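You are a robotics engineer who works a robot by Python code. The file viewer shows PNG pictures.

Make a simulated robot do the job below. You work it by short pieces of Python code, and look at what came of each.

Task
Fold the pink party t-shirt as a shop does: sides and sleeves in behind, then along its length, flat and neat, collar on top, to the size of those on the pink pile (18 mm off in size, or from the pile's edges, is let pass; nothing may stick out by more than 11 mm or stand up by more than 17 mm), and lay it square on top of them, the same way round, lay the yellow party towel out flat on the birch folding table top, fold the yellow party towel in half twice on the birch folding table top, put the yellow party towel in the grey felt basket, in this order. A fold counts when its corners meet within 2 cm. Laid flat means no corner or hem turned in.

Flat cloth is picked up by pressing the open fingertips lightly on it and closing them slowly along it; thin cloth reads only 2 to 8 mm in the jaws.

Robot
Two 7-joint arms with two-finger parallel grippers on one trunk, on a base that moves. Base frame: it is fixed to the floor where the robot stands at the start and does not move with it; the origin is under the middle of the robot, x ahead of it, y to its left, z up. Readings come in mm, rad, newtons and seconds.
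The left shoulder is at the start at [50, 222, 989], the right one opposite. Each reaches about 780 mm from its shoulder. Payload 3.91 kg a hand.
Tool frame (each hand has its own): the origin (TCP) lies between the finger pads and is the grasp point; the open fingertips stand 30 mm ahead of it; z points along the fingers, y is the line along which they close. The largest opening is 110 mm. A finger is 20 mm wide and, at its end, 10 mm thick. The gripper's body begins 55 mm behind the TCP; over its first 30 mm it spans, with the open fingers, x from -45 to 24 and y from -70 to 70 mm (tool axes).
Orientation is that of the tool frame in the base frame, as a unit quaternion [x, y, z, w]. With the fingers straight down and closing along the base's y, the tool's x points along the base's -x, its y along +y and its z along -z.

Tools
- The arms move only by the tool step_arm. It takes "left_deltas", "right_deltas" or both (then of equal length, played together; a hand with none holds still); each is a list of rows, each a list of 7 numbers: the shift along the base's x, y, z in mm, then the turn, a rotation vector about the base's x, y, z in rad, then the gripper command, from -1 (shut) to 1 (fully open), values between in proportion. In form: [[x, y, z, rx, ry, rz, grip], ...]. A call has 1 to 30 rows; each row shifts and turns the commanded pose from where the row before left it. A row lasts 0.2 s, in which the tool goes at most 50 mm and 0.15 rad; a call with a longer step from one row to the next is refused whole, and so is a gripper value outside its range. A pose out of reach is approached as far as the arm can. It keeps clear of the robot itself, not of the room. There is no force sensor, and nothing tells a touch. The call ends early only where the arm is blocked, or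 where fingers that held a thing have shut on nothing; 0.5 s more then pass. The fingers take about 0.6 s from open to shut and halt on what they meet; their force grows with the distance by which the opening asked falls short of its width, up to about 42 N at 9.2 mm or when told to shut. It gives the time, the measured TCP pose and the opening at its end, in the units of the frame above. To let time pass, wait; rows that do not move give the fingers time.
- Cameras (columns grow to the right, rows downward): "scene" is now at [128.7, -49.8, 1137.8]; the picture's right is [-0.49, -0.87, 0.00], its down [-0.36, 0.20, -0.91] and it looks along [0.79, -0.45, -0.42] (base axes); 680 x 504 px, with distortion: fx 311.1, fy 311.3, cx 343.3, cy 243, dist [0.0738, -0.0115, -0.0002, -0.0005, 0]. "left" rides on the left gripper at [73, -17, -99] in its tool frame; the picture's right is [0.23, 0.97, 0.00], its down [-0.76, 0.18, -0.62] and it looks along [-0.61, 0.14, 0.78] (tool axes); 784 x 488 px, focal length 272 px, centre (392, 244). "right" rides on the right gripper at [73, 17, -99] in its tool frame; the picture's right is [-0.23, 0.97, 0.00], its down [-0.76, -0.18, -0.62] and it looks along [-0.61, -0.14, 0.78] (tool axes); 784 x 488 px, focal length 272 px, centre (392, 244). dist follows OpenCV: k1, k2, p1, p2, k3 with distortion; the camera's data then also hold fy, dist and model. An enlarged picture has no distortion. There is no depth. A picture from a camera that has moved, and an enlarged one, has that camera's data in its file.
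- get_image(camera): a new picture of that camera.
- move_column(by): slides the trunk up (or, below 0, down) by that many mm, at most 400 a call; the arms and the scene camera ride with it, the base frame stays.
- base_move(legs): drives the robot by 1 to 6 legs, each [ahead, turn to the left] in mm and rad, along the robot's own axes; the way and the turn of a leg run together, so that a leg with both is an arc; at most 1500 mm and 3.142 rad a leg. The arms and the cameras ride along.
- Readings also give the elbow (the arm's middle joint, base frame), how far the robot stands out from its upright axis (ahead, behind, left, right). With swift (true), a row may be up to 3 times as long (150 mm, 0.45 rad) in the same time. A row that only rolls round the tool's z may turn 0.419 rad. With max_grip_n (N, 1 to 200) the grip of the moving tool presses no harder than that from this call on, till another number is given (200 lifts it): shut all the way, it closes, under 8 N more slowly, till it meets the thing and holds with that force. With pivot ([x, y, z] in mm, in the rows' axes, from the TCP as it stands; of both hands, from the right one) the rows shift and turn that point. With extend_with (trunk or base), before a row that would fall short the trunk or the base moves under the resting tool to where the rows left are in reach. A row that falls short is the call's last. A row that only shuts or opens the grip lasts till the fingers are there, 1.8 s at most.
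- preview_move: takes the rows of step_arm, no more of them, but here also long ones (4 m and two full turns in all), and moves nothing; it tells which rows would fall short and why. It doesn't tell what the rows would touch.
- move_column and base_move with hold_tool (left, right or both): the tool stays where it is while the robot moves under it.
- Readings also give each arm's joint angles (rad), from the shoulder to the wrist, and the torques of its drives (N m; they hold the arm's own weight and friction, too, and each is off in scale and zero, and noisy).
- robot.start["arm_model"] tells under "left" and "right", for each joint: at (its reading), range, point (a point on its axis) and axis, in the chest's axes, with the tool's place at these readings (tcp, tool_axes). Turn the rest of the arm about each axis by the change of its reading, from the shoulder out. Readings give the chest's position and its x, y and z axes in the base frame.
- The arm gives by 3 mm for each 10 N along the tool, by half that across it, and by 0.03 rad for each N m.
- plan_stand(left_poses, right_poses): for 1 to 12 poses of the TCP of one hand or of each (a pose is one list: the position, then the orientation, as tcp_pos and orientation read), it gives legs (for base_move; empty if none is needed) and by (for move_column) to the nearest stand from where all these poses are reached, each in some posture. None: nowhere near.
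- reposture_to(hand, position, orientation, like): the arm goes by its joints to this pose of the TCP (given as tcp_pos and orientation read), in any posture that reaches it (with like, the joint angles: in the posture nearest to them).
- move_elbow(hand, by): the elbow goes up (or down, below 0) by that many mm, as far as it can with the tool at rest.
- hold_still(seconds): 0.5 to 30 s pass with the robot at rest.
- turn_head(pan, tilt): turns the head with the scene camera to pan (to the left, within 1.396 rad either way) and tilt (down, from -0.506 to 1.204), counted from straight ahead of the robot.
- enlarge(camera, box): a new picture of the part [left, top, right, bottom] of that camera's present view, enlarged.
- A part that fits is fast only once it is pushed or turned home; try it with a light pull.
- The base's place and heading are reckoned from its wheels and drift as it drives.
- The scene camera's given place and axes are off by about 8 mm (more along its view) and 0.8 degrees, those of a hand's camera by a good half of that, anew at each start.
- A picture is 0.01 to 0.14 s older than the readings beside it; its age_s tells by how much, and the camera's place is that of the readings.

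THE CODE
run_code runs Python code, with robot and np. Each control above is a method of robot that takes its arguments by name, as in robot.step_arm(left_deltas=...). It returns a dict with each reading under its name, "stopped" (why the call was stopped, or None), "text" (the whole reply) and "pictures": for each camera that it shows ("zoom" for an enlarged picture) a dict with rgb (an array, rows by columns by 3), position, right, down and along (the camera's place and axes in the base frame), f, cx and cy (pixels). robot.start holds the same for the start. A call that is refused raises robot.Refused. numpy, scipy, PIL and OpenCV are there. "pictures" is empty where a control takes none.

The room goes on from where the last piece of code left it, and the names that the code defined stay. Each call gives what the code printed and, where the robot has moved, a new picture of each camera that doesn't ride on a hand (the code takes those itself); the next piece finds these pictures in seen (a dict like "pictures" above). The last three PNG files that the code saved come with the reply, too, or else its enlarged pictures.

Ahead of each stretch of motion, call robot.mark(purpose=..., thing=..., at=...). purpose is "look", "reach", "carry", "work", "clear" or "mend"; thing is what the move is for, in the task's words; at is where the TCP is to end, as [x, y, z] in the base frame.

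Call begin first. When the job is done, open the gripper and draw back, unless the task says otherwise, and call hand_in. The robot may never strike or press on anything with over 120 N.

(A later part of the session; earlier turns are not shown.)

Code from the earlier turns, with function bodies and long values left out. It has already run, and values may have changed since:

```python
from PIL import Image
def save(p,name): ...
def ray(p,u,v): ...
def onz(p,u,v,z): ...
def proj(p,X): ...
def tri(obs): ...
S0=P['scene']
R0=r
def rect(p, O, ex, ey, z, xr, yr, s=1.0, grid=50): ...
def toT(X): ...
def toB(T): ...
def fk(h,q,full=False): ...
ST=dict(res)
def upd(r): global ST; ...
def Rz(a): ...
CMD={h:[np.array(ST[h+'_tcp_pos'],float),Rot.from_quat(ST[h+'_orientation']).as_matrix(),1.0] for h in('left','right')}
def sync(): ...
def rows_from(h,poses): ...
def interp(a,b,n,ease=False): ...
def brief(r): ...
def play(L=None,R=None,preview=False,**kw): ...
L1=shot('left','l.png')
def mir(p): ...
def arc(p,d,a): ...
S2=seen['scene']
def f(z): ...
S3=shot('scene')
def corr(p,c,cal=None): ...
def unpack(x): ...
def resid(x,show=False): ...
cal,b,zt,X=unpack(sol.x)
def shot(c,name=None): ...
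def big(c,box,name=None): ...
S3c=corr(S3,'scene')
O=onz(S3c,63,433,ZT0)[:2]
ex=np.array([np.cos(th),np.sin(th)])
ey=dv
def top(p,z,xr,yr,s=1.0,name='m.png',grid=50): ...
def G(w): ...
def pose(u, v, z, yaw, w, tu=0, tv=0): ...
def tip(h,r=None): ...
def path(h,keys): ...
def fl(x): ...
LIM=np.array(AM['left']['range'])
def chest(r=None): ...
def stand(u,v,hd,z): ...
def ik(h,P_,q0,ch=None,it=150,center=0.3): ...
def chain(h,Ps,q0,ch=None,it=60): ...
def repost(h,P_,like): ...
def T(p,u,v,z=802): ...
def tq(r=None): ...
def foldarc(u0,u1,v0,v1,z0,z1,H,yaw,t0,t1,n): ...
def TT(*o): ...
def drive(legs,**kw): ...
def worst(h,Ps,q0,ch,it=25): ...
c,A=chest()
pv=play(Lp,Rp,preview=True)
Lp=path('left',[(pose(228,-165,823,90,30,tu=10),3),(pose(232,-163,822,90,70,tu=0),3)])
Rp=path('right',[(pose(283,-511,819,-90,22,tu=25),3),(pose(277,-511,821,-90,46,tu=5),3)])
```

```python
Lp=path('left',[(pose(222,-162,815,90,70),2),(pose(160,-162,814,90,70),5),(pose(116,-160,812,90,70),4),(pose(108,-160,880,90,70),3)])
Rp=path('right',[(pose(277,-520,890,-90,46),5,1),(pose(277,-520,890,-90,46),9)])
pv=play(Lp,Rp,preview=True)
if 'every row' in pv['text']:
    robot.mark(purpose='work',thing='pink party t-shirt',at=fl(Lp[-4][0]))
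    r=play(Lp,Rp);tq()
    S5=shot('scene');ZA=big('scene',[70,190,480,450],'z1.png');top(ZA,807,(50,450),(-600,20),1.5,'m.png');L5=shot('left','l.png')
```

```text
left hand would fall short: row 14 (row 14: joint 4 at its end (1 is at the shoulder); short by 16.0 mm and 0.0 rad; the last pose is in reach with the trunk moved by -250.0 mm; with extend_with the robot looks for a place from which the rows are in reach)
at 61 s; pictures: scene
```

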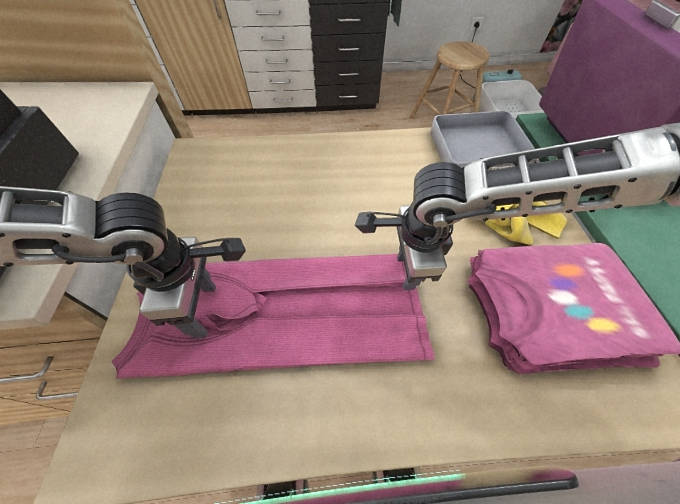

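```python
Lp=path('left',[(pose(222,-162,815,90,70),2),(pose(160,-162,814,90,70),5),(pose(116,-160,812,90,70),4),(pose(116,-150,845,90,70),1),(pose(135,-85,880,90,70),3)])
Rp=path('right',[(pose(277,-520,890,-90,46),5,1),(pose(277,-520,890,-90,46),10)])
pv=play(Lp,Rp,preview=True)
if 'every row' in pv['text']:
    robot.mark(purpose='work',thing='pink party t-shirt',at=fl(Lp[-5][0]))
    r=play(Lp,Rp);tq()
    S5=shot('scene');ZA=big('scene',[70,190,480,450],'z1.png');top(ZA,807,(50,450),(-600,20),1.5,'m.png');L5=shot('left','l.png')
```

```text
every row is in reach
 err left [-0.3  -0.09  1.  ] [-0.01  0.    0.  ]
 err right [0.03 0.21 0.8 ] [ 0.  0. -0.]
t 64.4 stopped None
  left [641.6, -95.9, 911.0] w 69.8 q [1.59, 1.408, -2.098, 2.443, -1.972, 1.244, -0.487] elb [564.0, 165.0, 1199.0]
  right [665.1, -552.6, 920.8] w 46.5 q [1.487, 0.761, -1.805, 1.958, -1.738, 1.323, -0.33] elb [493.0, -773.0, 1184.0]
  chest [325.6, -303.6, 1207.9] base [321.8, -304.0, -0.247]
  tips [134.76 -85.34 881.  ] [ 276.92 -519.67  890.8 ] 
  tq [4.87, 0.35, 4.28, 1.7, 0.06, 0.05, 0.01] [10.73, 0.37, 5.45, 0.62, 0.16, -0.07, 0.13]
at 64 s; pictures: scene, z1.png, m.png, l.png
```

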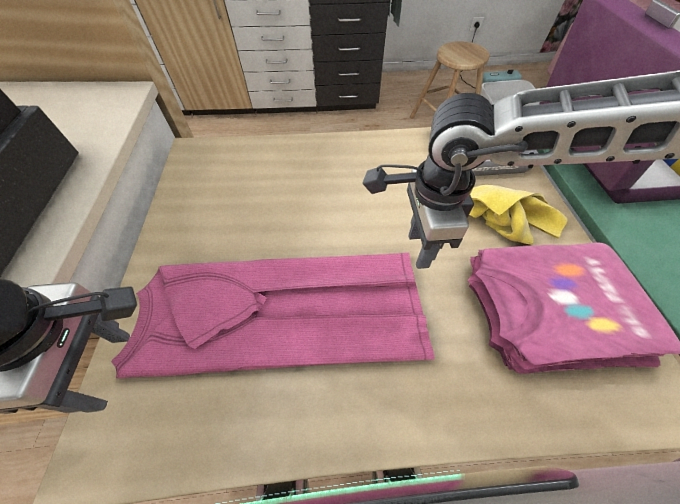

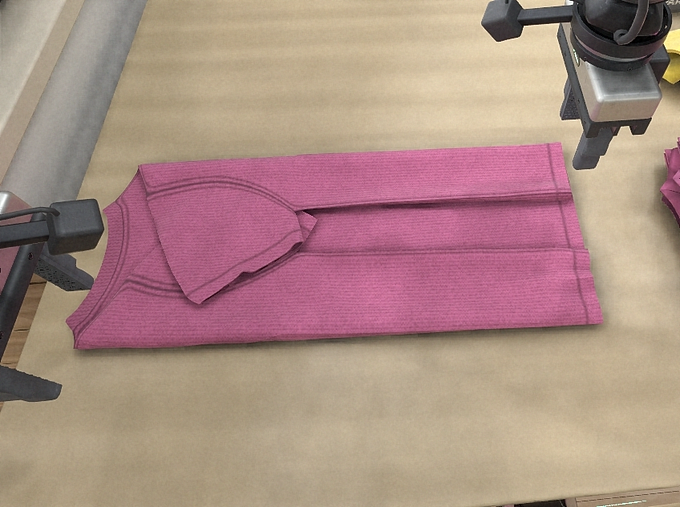

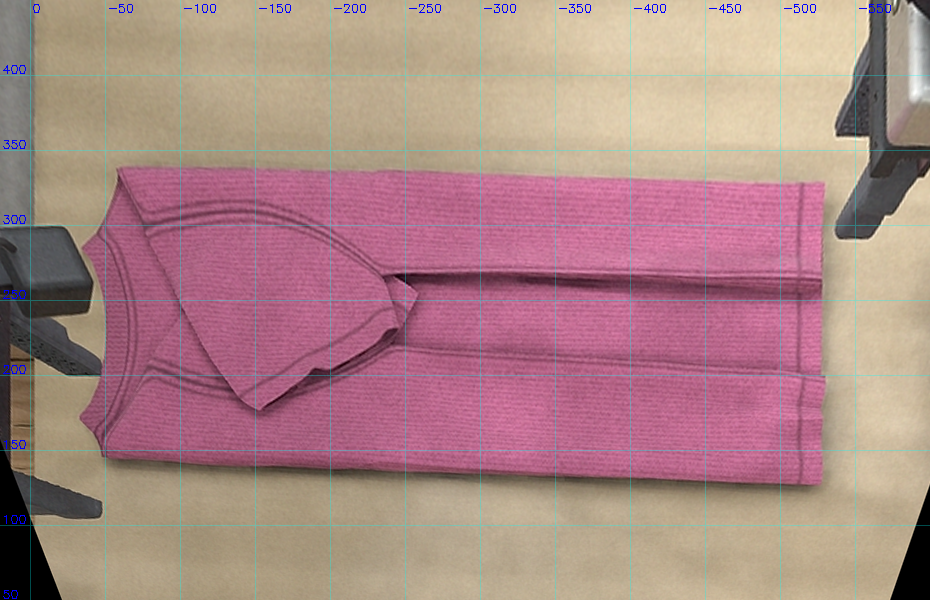

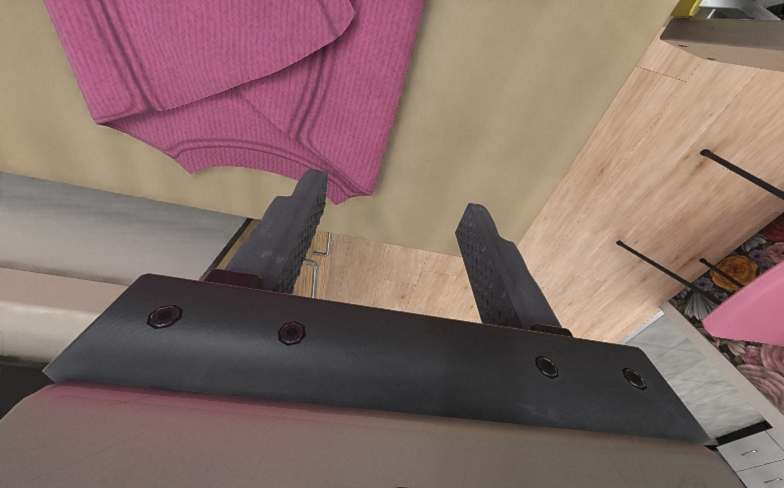

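```python
def oldp(p,c):
    q=corr(p,c);Rb=Rz(b[2]);q['position']=Rb@q['position']+[b[0],b[1],0]
    for k in('right','down','along'):q[k]=Rb@q[k]
    return q
S0c,S2c,R0c,L1c=oldp(S0,'scene'),oldp(S2,'scene'),oldp(R0,'right'),oldp(L1,'left')
def crop(p,box,s,name):
    im=Image.fromarray(p['rgb']).crop(box);im=im.resize((im.width*s,im.height*s),Image.BICUBIC);im.save(name)
crop(S0,(0,80,260,320),3,'z1.png');crop(S3,(0,20,220,400),3,'z2.png');crop(S2,(0,0,260,240),3,'z3.png')
```

```text
at 64 s; pictures: z1.png, z2.png, z3.png
```

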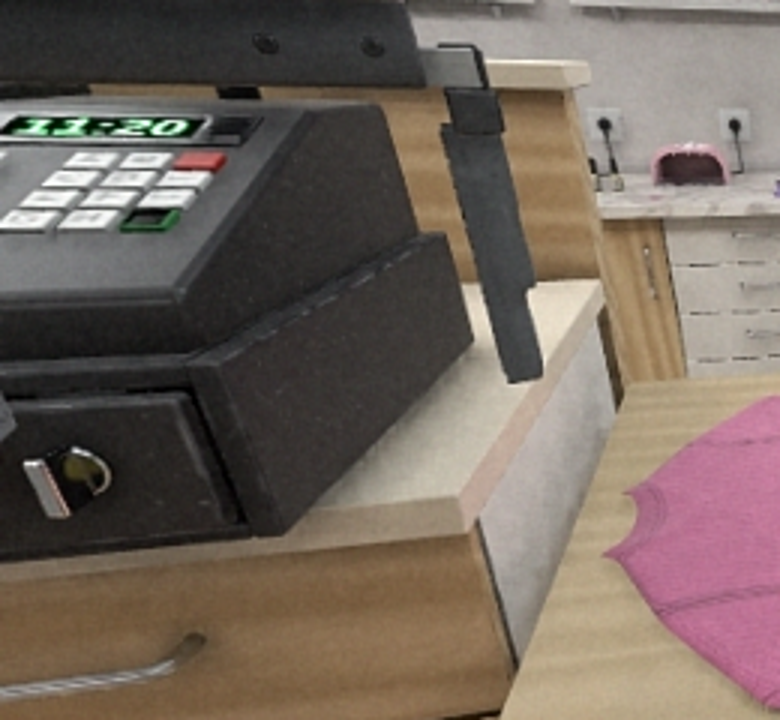

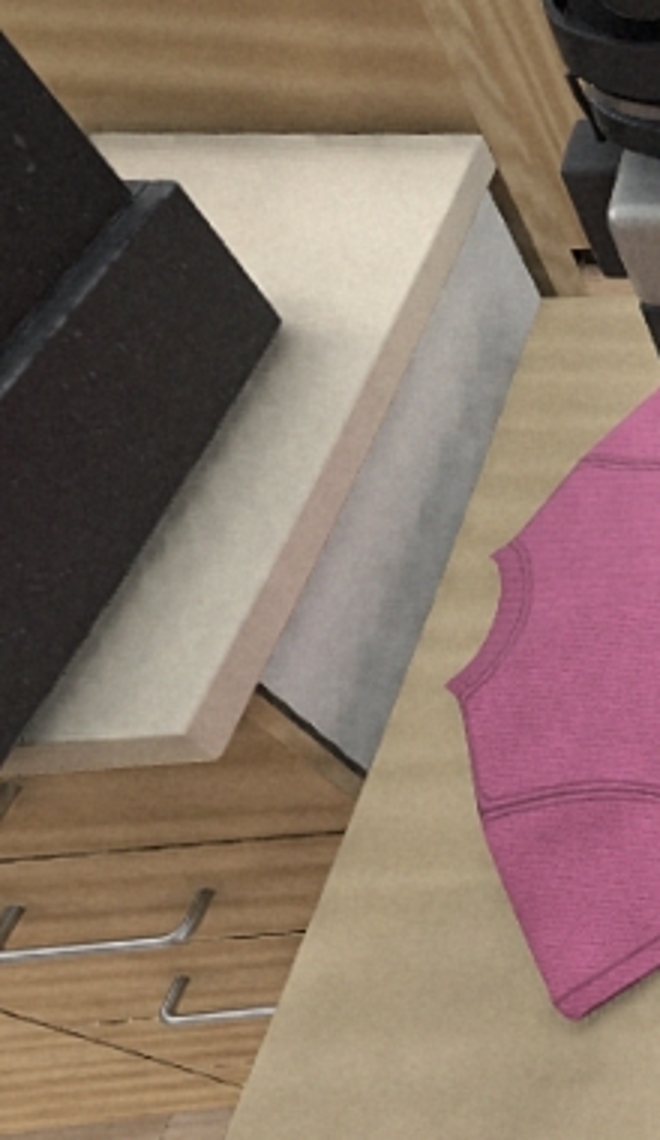

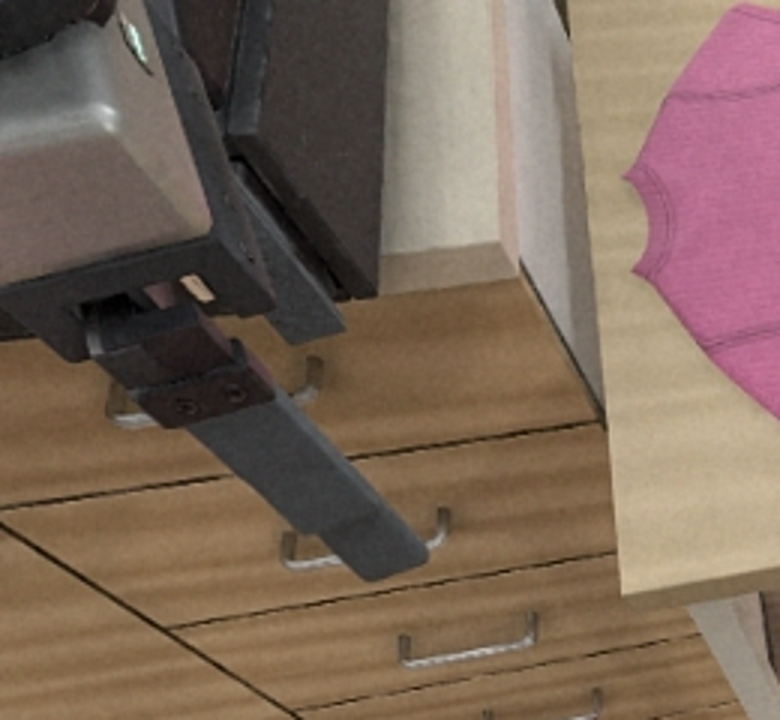

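```python
print('counter top corner',TT((S0c,459/3,80+496/3),(S3c,185/3,20+735/3),(S2c,501/3,241/3)))
print('counter top far',TT((S0c,599/3,80+281/3),(S3c,480/3,20+136/3)))
print('register front bottom',TT((S0c,285/3,80+536/3),(S2c,376/3,296/3)))
print('register front top',TT((S0c,212/3,80+365/3),(S2c,252/3,150/3)))
print('register back bottom',TT((S0c,474/3,80+342/3),(S3c,282/3,20+322/3)))
print('register back top',TT((S0c,442/3,80+233/3),(S3c,174/3,20+182/3)))
print('reg upper', [toT(onz(S0c,380/3,80+103/3,z)) for z in (1060,1080,1100,1120)])
```

```text
counter top corner (array([216.6,  37.9, 891.4]), [3.1, 5.6, 2.5])
counter top far (array([869. ,  56.2, 880.3]), [8.4, 8.4])
register front bottom (array([170. , 107.2, 899.2]), [0.3, 0.3])
register front top (array([ 141.3,   97.5, 1001.5]), [2.8, 2.8])
register back bottom (array([572.2, 115.4, 891.3]), [6.1, 6.1])
register back top (array([575.7, 118.3, 987.2]), [5.9, 5.9])
reg upper [array([1271.66,  367.6 , 1060.  ]), array([ 862.43,  233.62, 1080.  ]), array([ 453.19,   99.63, 1100.  ]), array([  43.95,  -34.36, 1120.  ])]
at 64 s; pictures: none, as the robot has not moved
```

```python
def segd(a,b,c,d):
    s=np.linspace(0,1,12)[:,None];P1=a+(b-a)*s;P2=c+(d-c)*s
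    return np.min(np.linalg.norm(P1[:,None]-P2[None],axis=2))
def caps(h,q):
    t,R,pts,ax=fk(h,q,True)
    return [(pts[1],pts[3],50),(pts[3],pts[5],42),(pts[5],t-70*R[:,2],45),(t+R@[50,0,-110],t+R@[80,0,-105],22)]
def gap(ql,qr): return min(segd(a,b,c,d)-r1-r2 for a,b,r1 in caps('left',ql) for c,d,r2 in caps('right',qr))
def evalpair(Ls,Rs,ql,qr,ch,show=False,it=30):
    w=0;mm=9;g=1e9;j=''
    for i,(a,b_) in enumerate(zip(Ls,Rs)):
        ql,e1,e2,el=ik('left',a,ql,ch,120 if i==0 else it);qr,f1,f2,er=ik('right',b_,qr,ch,120 if i==0 else it)
        w=max(w,e1+100*e2,f1+100*f2);gg=gap(ql,qr);g=min(g,gg)
        for n,q in(('L',ql),('R',qr)):
            m=np.minimum(q-LIM[:,0],LIM[:,1]-q)
            if m.min()<mm:mm=m.min();j=f'{n}{m.argmin()+1}@{i}'
        if show:print(i,np.round(ql,2),round(e1,1),np.round(toT(ch[0]+ch[1]@el)),'|',np.round(qr,2),round(f1,1),np.round(toT(ch[0]+ch[1]@er)),'gap',round(gg))
    return f'err {w:.0f} margin {mm:.2f} {j} gap {g:.0f}'
def hemarc(u0,u1,v0,v1,z0,z1,H,yaw,t0,t1,n):
    o=[]
    for i in range(1,n+1):
        s=i/n;s=0.6*s+0.4*(3*s*s-2*s**3);ph=np.pi*s;c=(1-np.cos(ph))/2
        o.append(pose(u0+(u1-u0)*c,v0+(v1-v0)*c,z0+(z1-z0)*c+H*np.sin(ph),yaw,0,tv=t0+(t1-t0)*s))
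    return o
Ls=[pose(160,-515,801,0,36,tv=6)]+hemarc(160,175,-500,-92,803,820,150,0,17,-15,6)+[pose(175,-45,825,0,30)]
Rs=[pose(295,-515,801,180,36,tv=6)]+hemarc(295,310,-500,-92,803,820,150,180,17,-15,6)+[pose(310,-45,825,180,30)]
for hd in(20,30,40):
  for z in(1080,1140,1209):
    print(hd,z,evalpair(Ls,Rs,[1.4,0.8,-1.7,1.5,-1.6,1.3,-2.0],[1.4,0.8,-1.7,1.5,-1.6,1.3,1.3],stand(-120,-370,hd,z)))
```

```text
20 1080 err 186 margin 0.00 L2@0 gap 14
20 1140 err 189 margin 0.00 L2@0 gap 12
20 1209 err 165 margin 0.00 L2@0 gap 18
30 1080 err 200 margin 0.00 L2@0 gap 33
30 1140 err 199 margin 0.00 L2@0 gap 29
30 1209 err 200 margin 0.00 L2@0 gap 30
40 1080 err 263 margin 0.00 L2@0 gap 35
40 1140 err 259 margin 0.00 L2@0 gap 39
40 1209 err 255 margin 0.00 L2@0 gap 39
at 64 s; pictures: none, as the robot has not moved
```

```python
print(evalpair(Ls,Rs,[1.4,0.8,-1.7,1.5,-1.6,1.3,-2.0],[1.4,0.8,-1.7,1.5,-1.6,1.3,1.3],stand(-120,-370,25,1120),show=True))
```

```text
0 [ 1.12 -0.4  -1.68  1.22 -1.97  1.71 -1.68] 138.0 [ 105. -168. 1003.] | [ 1.02  1.45 -1.38  2.23 -1.81  1.23  1.23] 0.0 [ 188. -795. 1094.] gap 36
1 [ 1.48 -0.4  -1.67  1.29 -1.64  1.73 -1.61] 125.2 [ 128. -158. 1094.] | [ 1.13  1.47 -1.28  2.28 -1.63  1.27  1.23] 0.0 [ 185. -798. 1105.] gap 29
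2 [ 1.86 -0.4  -1.65  1.56 -1.31  1.51 -1.66] 0.0 [ 120. -161. 1195.] | [ 1.52  1.13 -1.41  2.2  -1.51  1.55  1.51] 0.0 [ 260. -726. 1116.] gap 45
3 [ 1.94  0.07 -1.67  1.9  -1.24  1.41 -1.81] 0.0 [  83.  -28. 1227.] | [ 1.84  0.62 -1.7   1.86 -1.35  1.52  1.66] 0.0 [ 308. -588. 1186.] gap 45
4 [ 1.82  0.52 -1.7   2.03 -1.34  1.39 -2.1 ] 0.0 [  12.   81. 1182.] | [ 1.82  0.13 -1.81  1.31 -1.27  1.53  1.58] 0.0 [ 289. -444. 1189.] gap 45
5 [ 1.58  0.76 -1.67  1.99 -1.47  1.35 -2.37] 0.0 [ -42.  122. 1120.] | [ 1.6  -0.26 -1.78  0.7  -1.42  1.64  1.38] 0.0 [ 235. -345. 1125.] gap 44
6 [ 1.38  0.81 -1.63  1.91 -1.55  1.27 -2.52] 0.0 [ -60.  127. 1077.] | [ 1.41 -0.4  -1.76  0.11 -1.6   1.65  1.12] 91.1 [ 200. -318. 1073.] gap 109
7 [ 1.5   0.79 -1.74  1.93 -1.7   1.39 -2.42] 0.0 [ -51.  126. 1100.] | [ 1.4  -0.4  -1.62  0.03 -1.58  1.44  0.78] 107.4 [ 200. -317. 1074.] gap 119
err 165 margin 0.00 L2@0 gap 29
at 64 s; pictures: none, as the robot has not moved
```

```python
qL0=[1.4,0.8,-1.7,1.5,-1.6,1.3,-2.0];qR0=[1.4,0.8,-1.7,1.5,-1.6,1.3,1.3]
for z in(1130,1209):
  for hd in(-20,-10,0,5): print('start',hd,z,evalpair(Ls[:4],Rs[:4],qL0,qR0,stand(-120,-370,hd,z)))
  for hd in(35,42,50): print('end',hd,z,evalpair(Ls[3:],Rs[3:],qL0,qR0,stand(-120,-370,hd,z)))
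```

```text
start -20 1130 err 41 margin 0.00 L4@3 gap 14
start -10 1130 err 0 margin 0.11 L4@3 gap 24
start 0 1130 err 0 margin 0.10 L2@0 gap 31
start 5 1130 err 0 margin 0.01 L2@0 gap 33
end 35 1130 err 0 margin 0.28 R2@3 gap 45
end 42 1130 err 0 margin 0.19 L2@0 gap 45
end 50 1130 err 0 margin 0.06 L2@0 gap 45
start -20 1209 err 41 margin 0.00 L4@3 gap 11
start -10 1209 err 0 margin 0.10 L4@3 gap 22
start 0 1209 err 0 margin 0.10 L2@0 gap 30
start 5 1209 err 0 margin 0.01 L2@0 gap 33
end 35 1209 err 0 margin 0.16 R2@3 gap 41
end 42 1209 err 0 margin 0.17 L2@0 gap 45
end 50 1209 err 0 margin 0.04 L2@0 gap 45
at 64 s; pictures: none, as the robot has not moved
```

```python
Le=hemarc(160,175,-500,-92,803,820,150,0,17,-4,8)[3:]+[pose(175,-40,822,0,36,tv=10)]
Re=hemarc(295,310,-500,-92,803,820,150,180,17,-4,8)[3:]+[pose(310,-40,822,180,36,tv=10)]
for hd in(30,35): print(hd,evalpair(Le,Re,qL0,qR0,stand(-154,-381,hd,1209),show=(hd==35)))
Lp=path('left',[(pose(160,-200,890,72,60),3),(pose(160,-515,870,0,36,tv=6),11),(pose(160,-515,832,0,36,tv=6),2)])
Rp=path('right',[(pose(297,-520,880,-180,36,tv=6),13),(pose(295,-515,832,180,36,tv=6),3)])
pv=play(Lp,Rp,preview=True)
```

```text
30 err 17 margin 0.00 R2@4 gap 28
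0 [ 1.68 -0.19 -1.75  1.6  -1.52  1.47 -1.97] 0.0 [  39.  -69. 1236.] | [ 1.55  0.93 -1.64  1.96 -1.63  1.38  1.64] 0.0 [ 303. -609. 1203.] gap 45
1 [ 1.65  0.09 -1.79  1.7  -1.55  1.4  -2.15] 0.0 [  -1.    7. 1229.] | [ 1.56  0.58 -1.68  1.62 -1.59  1.39  1.66] 0.0 [ 311. -504. 1203.] gap 45
2 [ 1.54  0.28 -1.79  1.67 -1.63  1.35 -2.35] 0.0 [ -38.   48. 1197.] | [ 1.49  0.29 -1.71  1.24 -1.6   1.39  1.57] 0.0 [ 289. -421. 1182.] gap 45
3 [ 1.42  0.35 -1.79  1.58 -1.69  1.28 -2.5 ] 0.0 [ -57.   60. 1162.] | [ 1.38  0.07 -1.7   0.89 -1.64  1.38  1.45] 0.0 [ 255. -368. 1149.] gap 45
4 [ 1.33  0.35 -1.8   1.49 -1.72  1.21 -2.58] 0.0 [ -62.   57. 1136.] | [ 1.28 -0.07 -1.67  0.61 -1.7   1.36  1.32] 0.0 [ 222. -339. 1122.] gap 42
5 [ 1.39  0.33 -1.9   1.49 -1.87  1.28 -2.49] 0.0 [ -54.   56. 1152.] | [ 1.26 -0.06 -1.6   0.62 -1.7   1.14  1.31] 0.0 [ 223. -342. 1117.] gap 42
35 err 0 margin 0.21 L2@0 gap 42
every row is in reach
at 64 s; pictures: scene
```

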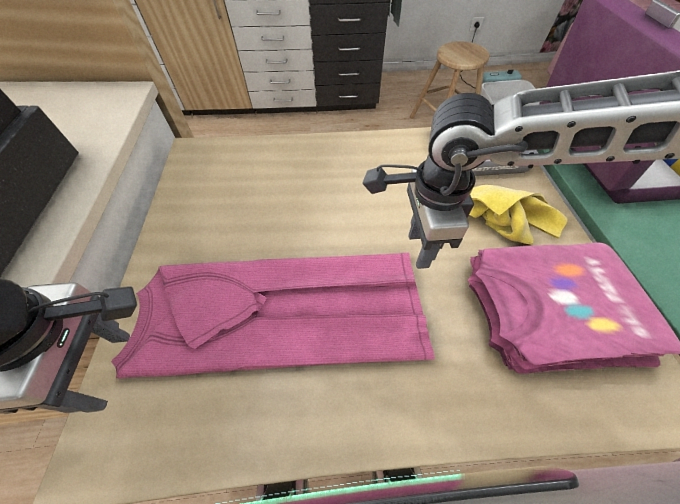

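```python
robot.mark(purpose='reach',thing='pink party t-shirt',at=fl(Lp[-1][0]))
r=play(Lp,Rp);tq()
La=shot('left','l.png');Ra=shot('right','r.png')
i1=rect(La,O,ex,ey,804,(100,250),(-590,-440),3,25);i2=rect(Ra,O,ex,ey,804,(210,360),(-590,-440),3,25)
Image.fromarray(np.hstack([i1,i2])).save('m.png')
```

```text
err left [ 0.06 -0.42  0.86] [-0. -0. -0.]
 err right [-0.03  0.52  0.36] [-0.  0. -0.]
t 67.9 stopped None
  left [552.7, -520.8, 862.7] w 35.8 q [1.365, -0.377, -1.941, 1.356, -1.684, 1.351, -1.375] elb [652.0, -288.0, 1146.0]
  right [682.9, -555.2, 862.2] w 37.5 q [1.292, 0.756, -1.745, 1.808, -1.819, 1.18, 1.117] elb [486.0, -769.0, 1142.0]
  chest [325.6, -303.6, 1208.3] base [321.8, -304.0, -0.247]
  tips [ 160.24 -515.37  832.87] [ 294.86 -514.61  832.35] 
  tq [9.38, -0.67, 5.38, 0.61, 0.09, -0.01, 0.02] [10.81, 0.69, 4.99, 1.17, 0.11, -0.29, 0.12]
at 68 s; pictures: scene, l.png, r.png, m.png
```

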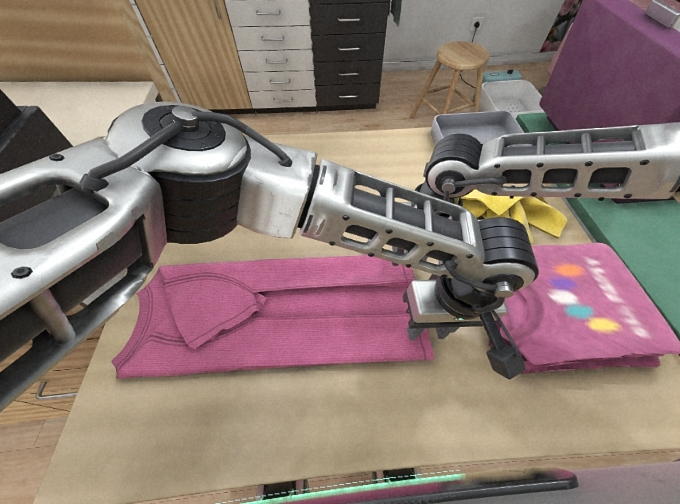

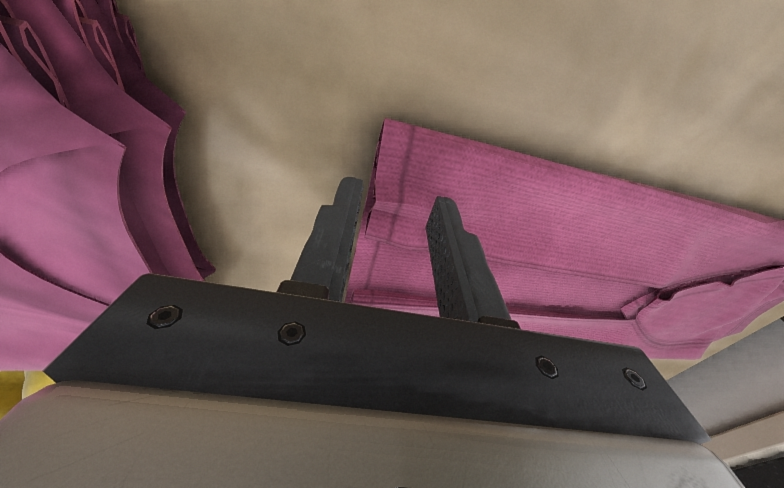

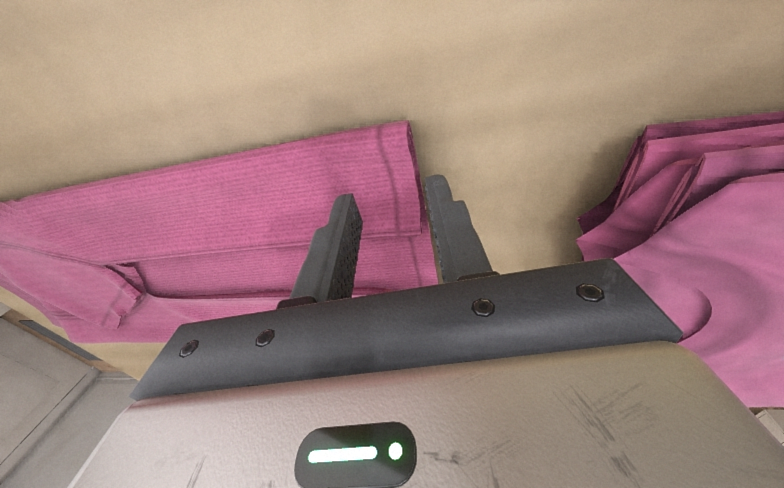

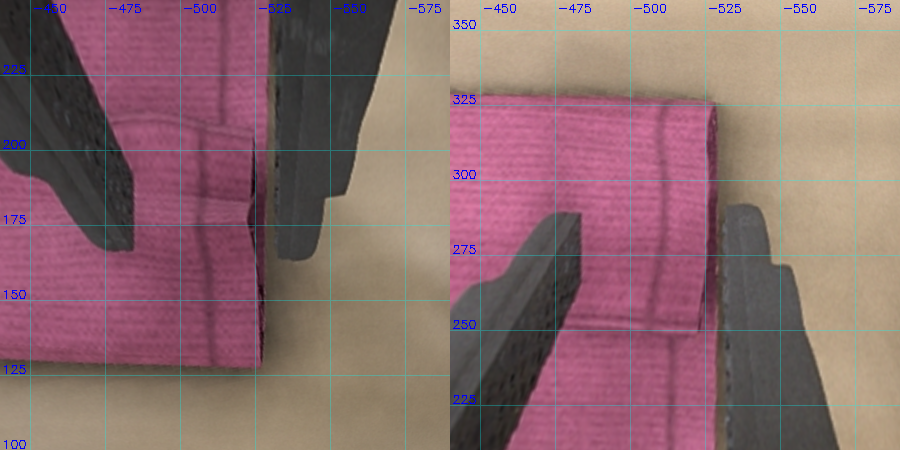

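```python
Lp=path('left',[(pose(160,-514.5,808,0,36,tv=6.5),2),(pose(160,-514.5,800.5,0,36,tv=6.5),3)])
Rp=path('right',[(pose(295,-514.5,808,180,36,tv=6.5),2),(pose(295,-514.5,800.5,180,36,tv=6.5),3)])
r=play(Lp,Rp);tq()
big('left',[280,80,520,260],'l.png');big('right',[280,80,520,260],'r.png')
def pinchv(u,vin,z,yaw,ws,tvs): return [pose(u,vin-max(w,8)/2,z,yaw,w,tv=t) for w,t in zip(ws,tvs)]
ws=[33,30,27,24,21,18,15,12,8,0,0,0];tvs=[7,7.5,8.2,9,10,11,12,13,13.5,13.5,13.4,13.3]
Lp=pinchv(160,-496.5,800.5,0,ws,tvs);Rp=pinchv(295,-496.5,800.5,180,ws,tvs)
play(Lp,Rp,preview=True);
```

```text
err left [-0.4   0.35  2.49] [-0.   -0.01 -0.  ]
 err right [-0.29  0.59  2.69] [-0.01 -0.   -0.  ]
t 69.3 stopped None
  left [552.3, -519.8, 832.8] w 35.5 q [1.236, -0.374, -1.939, 1.285, -1.799, 1.374, -1.407] elb [643.0, -285.0, 1114.0]
  right [682.7, -554.9, 833.0] w 37.5 q [1.251, 0.73, -1.787, 1.747, -1.85, 1.103, 1.103] elb [489.0, -764.0, 1132.0]
  chest [325.1, -303.0, 1209.6] base [321.8, -304.0, -0.247]
  tips [ 159.68 -514.32  802.99] [ 294.63 -514.19  803.17] 
  tq [8.04, -1.77, 4.72, 0.9, 0.15, -0.07, -0.05] [9.49, 0.12, 3.64, 0.86, 0.05, -0.36, 0.15]
every row is in reach
at 69 s; pictures: scene, l.png, r.png
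```

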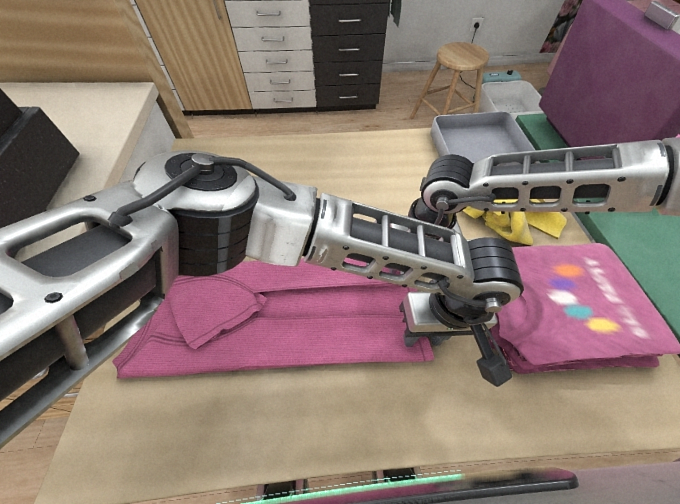

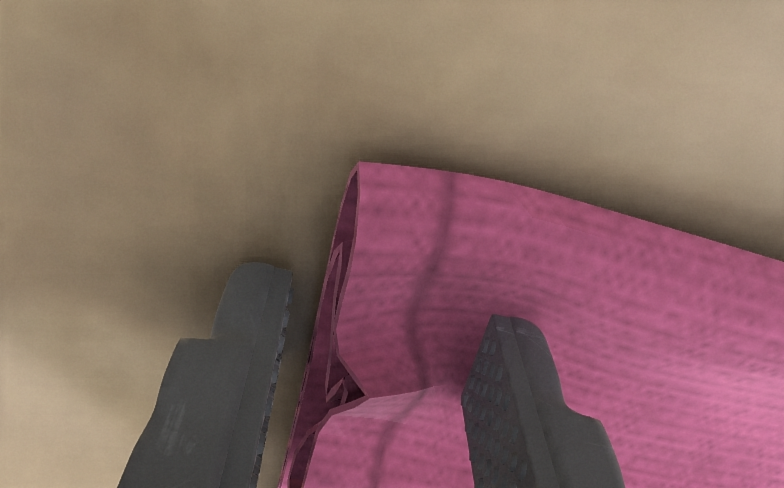

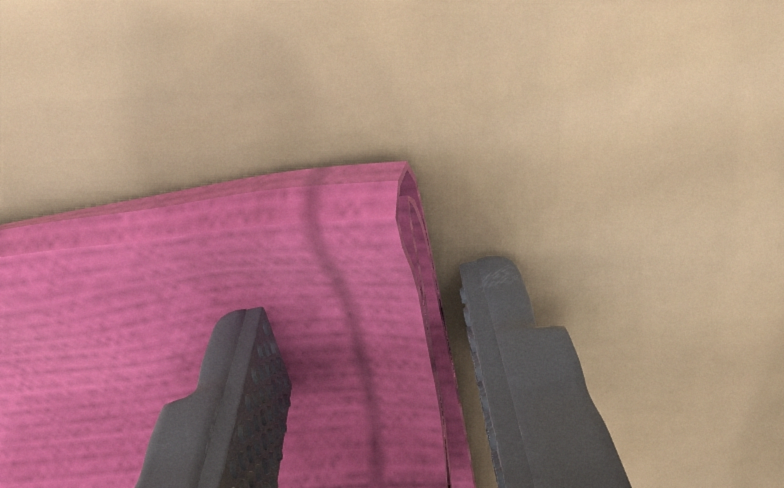

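```python
robot.mark(purpose='work',thing='pink party t-shirt',at=fl(pose(160,-497,825,0,0)[0]))
Lp=pinchv(160,-496.5,801,0,ws,tvs)+[pose(160,-500,810,0,0,tv=12),pose(160,-498,825,0,0,tv=11)]
Rp=pinchv(295,-496.5,801,180,ws,tvs)+[pose(295,-500,810,180,0,tv=12),pose(295,-498,825,180,0,tv=11)]
r=play(Lp,Rp);tq()
big('left',[240,60,560,290],'l.png');big('right',[240,60,560,290],'r.png');big('scene',[300,280,480,400],'z1.png');
```

```text
err left [-0.01  0.07  0.45] [ 0.    0.   -0.01]
 err right [0.   0.91 0.45] [-0.  0. -0.]
t 73.0 stopped None
  left [556.4, -506.4, 854.9] w 4.2 q [1.246, -0.358, -1.871, 1.321, -1.794, 1.52, -1.41] elb [647.0, -282.0, 1116.0]
  right [686.7, -540.9, 854.9] w 4.2 q [1.264, 0.754, -1.738, 1.789, -1.789, 1.091, 1.084] elb [485.0, -769.0, 1135.0]
  chest [325.7, -303.2, 1208.2] base [321.8, -304.0, -0.247]
  tips [ 159.93 -497.82  825.47] [ 294.74 -497.24  825.43] 
  tq [9.92, -2.08, 5.99, 1.09, 0.32, 0.2, 0.01] [11.29, 1.41, 5.03, 1.62, 0.14, -0.23, 0.18]
at 73 s; pictures: scene, l.png, r.png, z1.png
```

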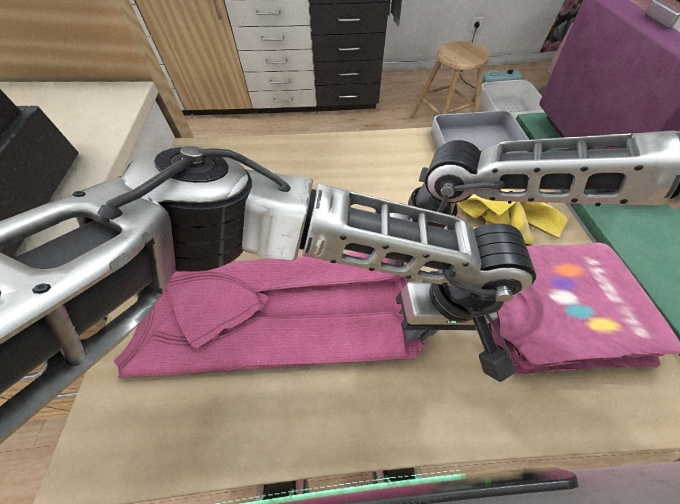

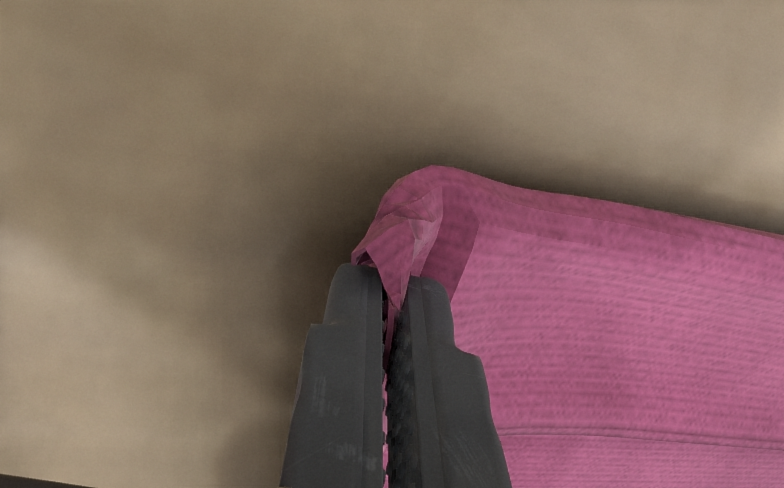

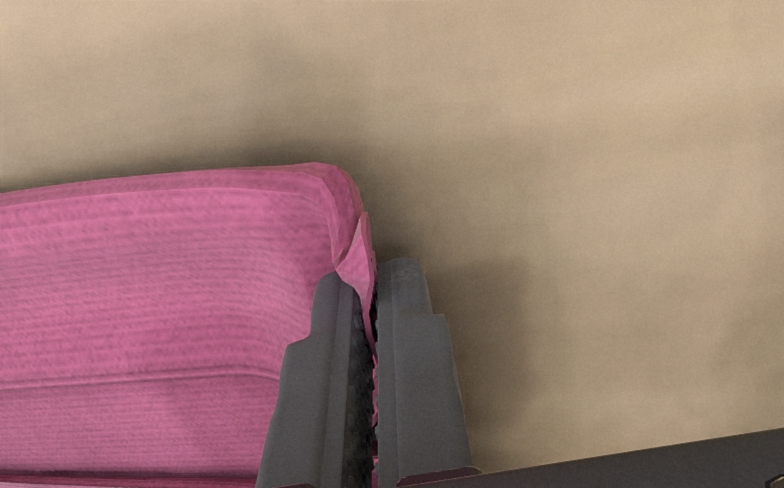

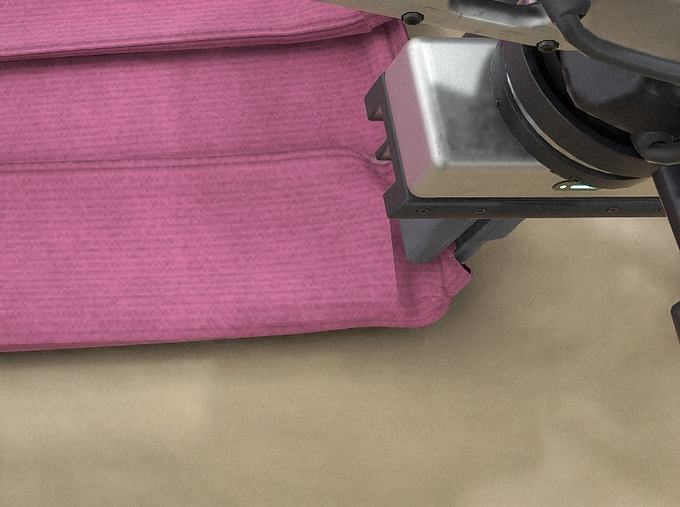

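```python
LA=hemarc(160,175,-498,-100,825,824,150,0,11,-4,24);RA=hemarc(295,310,-498,-100,825,824,150,180,11,-4,24)
pv=play(LA[:12],RA[:12],preview=True)
if 'every row' in pv['text']:
    robot.mark(purpose='work',thing='pink party t-shirt',at=fl(LA[-1][0]))
    r=play(LA[:12],RA[:12]);tq()
    shot('left','l.png');shot('right','r.png')
```

```text
every row is in reach
 err left [-0.36  0.22  0.76] [-0. -0. -0.]
 err right [0.54 0.66 0.56] [-0.  0. -0.]
t 76.0 stopped None
  left [616.4, -312.4, 1005.2] w 3.8 q [1.511, 0.464, -1.559, 2.248, -1.613, 1.653, -1.375] elb [723.0, -56.0, 1189.0]
  right [747.6, -347.3, 1005.0] w 4.2 q [1.562, 0.091, -1.595, 1.48, -1.566, 1.484, 1.408] elb [607.0, -611.0, 1202.0]
  chest [325.5, -304.1, 1205.5] base [321.8, -304.0, -0.247]
  tips [ 167.21 -298.89  975.26] [ 302.8  -298.25  975.05] 
  tq [10.55, 0.78, 5.23, -0.26, 0.3, 0.1, -0.06] [12.78, 0.15, 5.86, -0.16, -0.02, -0.23, 0.11]
at 76 s; pictures: scene, l.png, r.png
```

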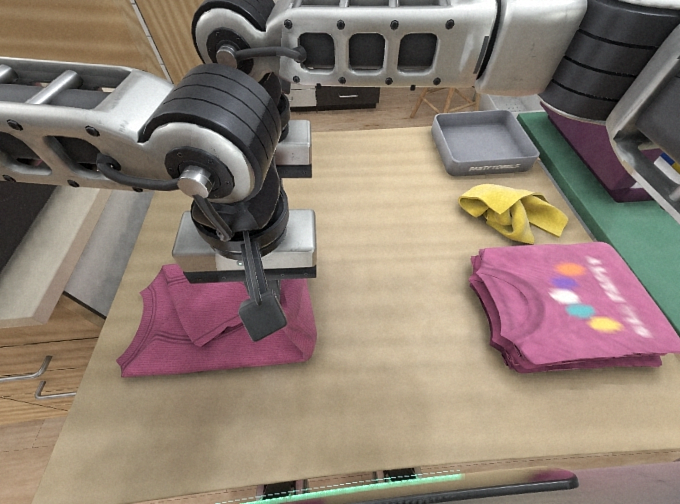

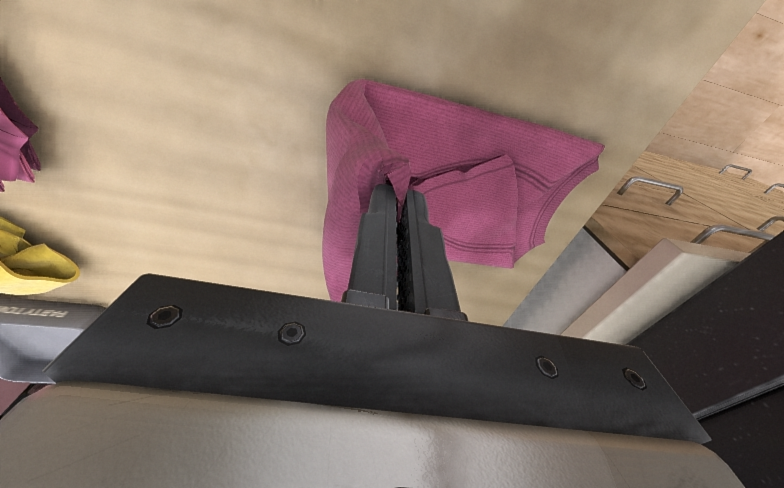

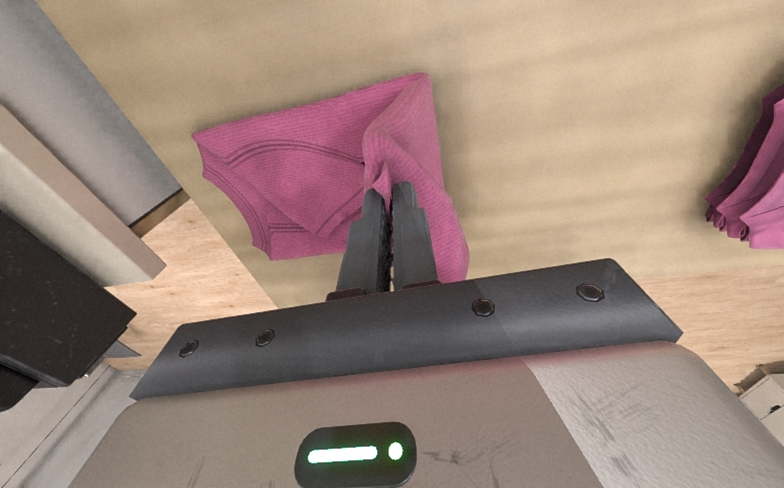

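```python
keep={h:[np.array(CMD[h][0]),CMD[h][1].copy(),CMD[h][2]] for h in CMD}
r=drive([[-42,0.60]],hold_tool='both');print(r['text'][-300:]);tq()
S6=shot('scene');La=shot('left');Ra=shot('right')
i1=rect(La,O,ex,ey,804,(50,420),(-400,30),1.5,50);i2=rect(Ra,O,ex,ey,804,(50,420),(-400,30),1.5,50)
Image.fromarray(np.hstack([i1,i2])).save('m.png');top(S6,800.5,(-50,600),(-900,50),1,'m2.png');
```

```text
t 81.3 stopped stopped in leg 1: the robot was blocked (the scanner: something stands in the base's way); the commanded pose is now the measured one
  left [617.2, -311.5, 1005.2] w 3.8 q [1.513, 0.251, -1.567, 2.03, -1.625, 1.649, -1.588] elb [666.0, -39.0, 1192.0]
  right [747.2, -346.7, 1004.3] w 4.2 q [1.567, 0.361, -1.613, 1.653, -1.576, 1.466, 1.511] elb [634.0, -624.0, 1207.0]
  chest [311.8, -301.2, 1208.7] base [308.7, -301.7, -0.045]
  stand [-132.68 -370.95    0.  ] 12.598574053373918
.0, 330.0, 360.0]
chest position: [311.8, -301.2, 1208.7]
chest axes: [[0.9991, -0.0428, 0.0], [0.0428, 0.9991, 0.0], [0.0, 0.0, 1.0]]
head pan, tilt: [-0.099, 0.948]
stopped in leg 1: the robot was blocked (the scanner: something stands in the base's way); the commanded pose is now the measured one
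  tips [ 167.56 -297.77  975.26] [ 302.37 -297.75  974.36] 
  tq [10.95, 0.54, 6.16, 0.14, 0.17, 0.03, -0.02] [13.11, 0.05, 5.56, 0.34, 0.08, -0.17, 0.12]
at 81 s; pictures: scene, m.png, m2.png
```

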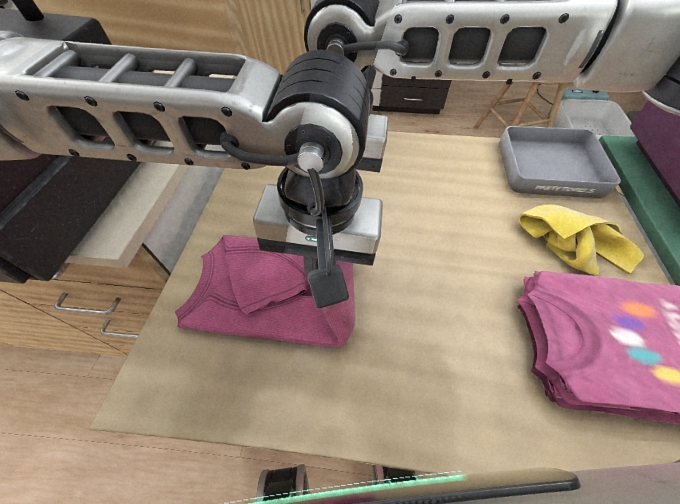

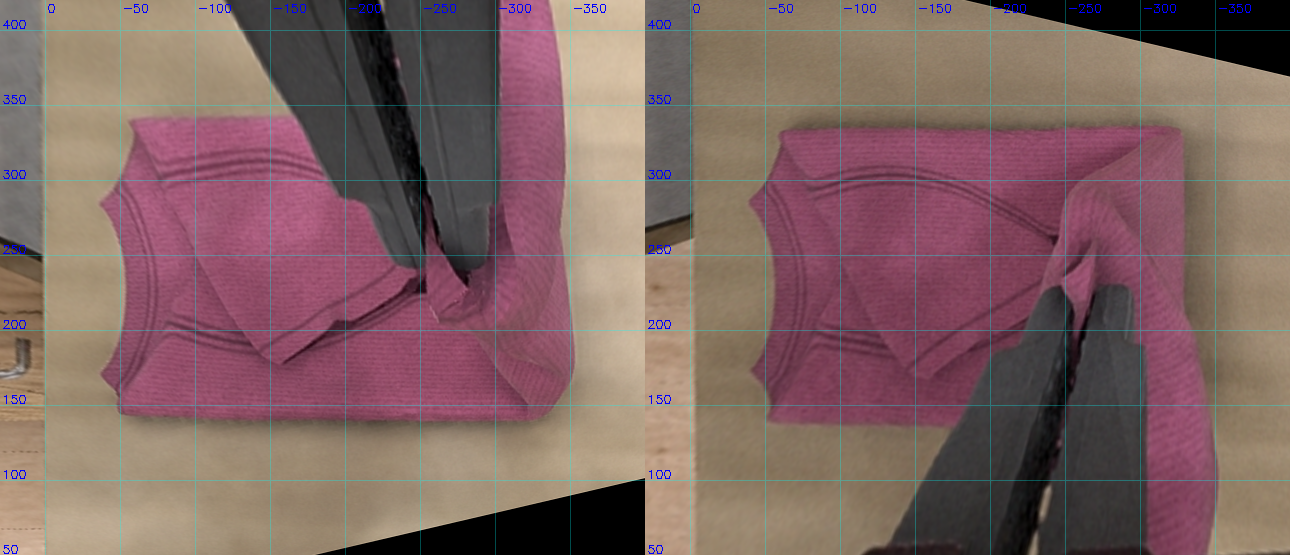

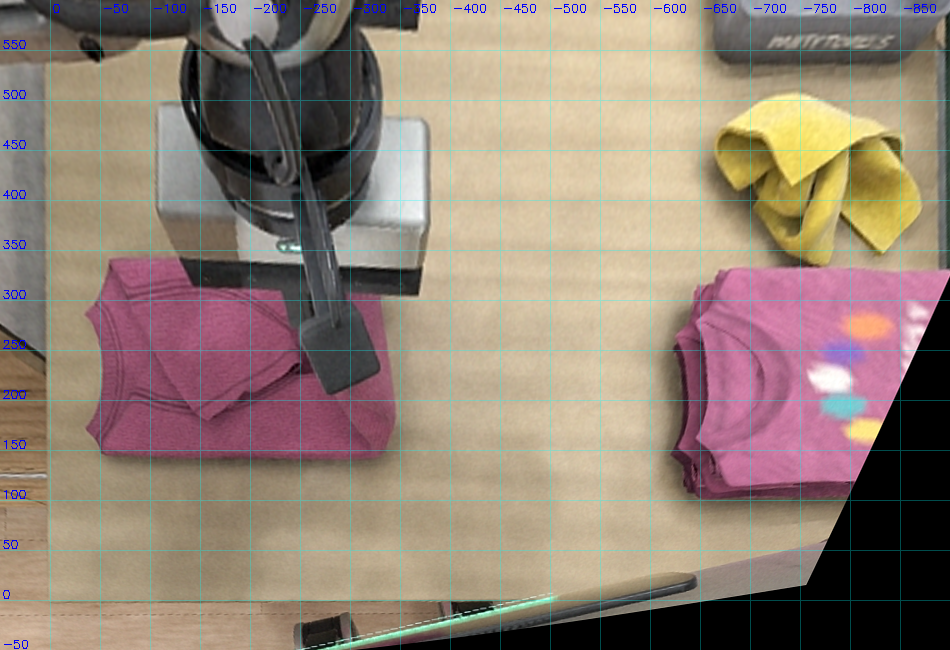

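```python
Le=LA[11::2]+[pose(175,-45,822,0,36,tv=12)];Re=RA[11::2]+[pose(310,-45,822,180,36,tv=12)]
for (u_,v_) in((-182,-382),(-210,-388)):
  for hd in(34,40,45):
    for z in(1209,1110): print(u_,hd,z,evalpair(Le,Re,ST['left_joint angles'],ST['right_joint angles'],stand(u_,v_,hd,z),it=20))
print(ST['text'])
```

```text
-182 34 1209 err 0 margin 0.21 L2@0 gap 33
-182 34 1110 err 0 margin 0.22 L2@0 gap 41
-182 40 1209 err 0 margin 0.10 L2@0 gap 43
-182 40 1110 err 0 margin 0.11 L2@0 gap 45
-182 45 1209 err 0 margin 0.00 L2@0 gap 45
-182 45 1110 err 0 margin 0.01 L2@0 gap 45
-210 34 1209 err 20 margin 0.18 L2@0 gap 25
-210 34 1110 err 0 margin 0.18 L2@0 gap 28
-210 40 1209 err 0 margin 0.05 L2@0 gap 33
-210 40 1110 err 0 margin 0.05 L2@0 gap 40
-210 45 1209 err 30 margin 0.00 L2@0 gap 41
-210 45 1110 err 29 margin 0.00 L2@0 gap 43
t: 81.3
left_tcp_pos: [617.2, -311.5, 1005.2]
left_orientation: [0.133, 0.991, 0.031, 0.003]
left_gripper_width: 3.8
left_joint angles: [1.513, 0.251, -1.567, 2.03, -1.625, 1.649, -1.588]
left_joint torques: [10.95, 0.54, 6.16, 0.14, 0.17, 0.03, -0.02]
left_elbow: [666.0, -39.0, 1192.0]
right_tcp_pos: [747.2, -346.7, 1004.3]
right_orientation: [0.991, -0.132, 0.005, -0.03]
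right_gripper_width: 4.2
right_joint angles: [1.567, 0.361, -1.613, 1.653, -1.576, 1.466, 1.511]
right_joint torques: [13.11, 0.05, 5.56, 0.34, 0.08, -0.17, 0.12]
right_elbow: [634.0, -624.0, 1207.0]
trunk travel left (down, up): [-451.0, 32.0]
robot x, y, heading: [308.7, -301.7, -0.045]
stands out: [530.0, 290.0, 330.0, 360.0]
chest position: [311.8, -301.2, 1208.7]
chest axes: [[0.9991, -0.0428, 0.0], [0.0428, 0.9991, 0.0], [0.0, 0.0, 1.0]]
head pan, tilt: [-0.099, 0.948]
stopped in leg 1: the robot was blocked (the scanner: something stands in the base's way); the commanded pose is now the measured one
at 81 s; pictures: none, as the robot has not moved
```

```python
r=drive([[-68,0],[0,0.435]],hold_tool='both');tq()
S6=shot('scene');La=shot('left');Ra=shot('right')
i1=rect(La,O,ex,ey,804,(50,420),(-400,30),1.5,50);i2=rect(Ra,O,ex,ey,804,(50,420),(-400,30),1.5,50)
Image.fromarray(np.hstack([i1,i2])).save('m.png');top(S6,800.5,(-50,600),(-900,50),1,'m2.png');
```

```text
t 87.3 stopped None
  left [617.7, -310.3, 1005.4] w 3.8 q [1.532, -0.271, -1.581, 1.363, -1.641, 1.618, -2.166] elb [502.0, -56.0, 1198.0]
  right [747.7, -344.7, 1004.3] w 4.2 q [1.55, 0.953, -1.592, 1.822, -1.592, 1.477, 1.522] elb [639.0, -624.0, 1204.0]
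  chest [244.0, -298.0, 1208.7] base [245.4, -299.4, 0.399]
  stand [-194.37 -385.3     0.  ] 38.03790015718247
  tips [ 167.73 -296.48  975.46] [ 302.32 -295.69  974.36] 
  tq [11.17, 0.01, 6.31, -0.28, 0.14, -0.02, -0.03] [10.4, 0.43, 5.96, -0.26, 0.13, -0.1, 0.05]
at 87 s; pictures: scene, m.png, m2.png
```

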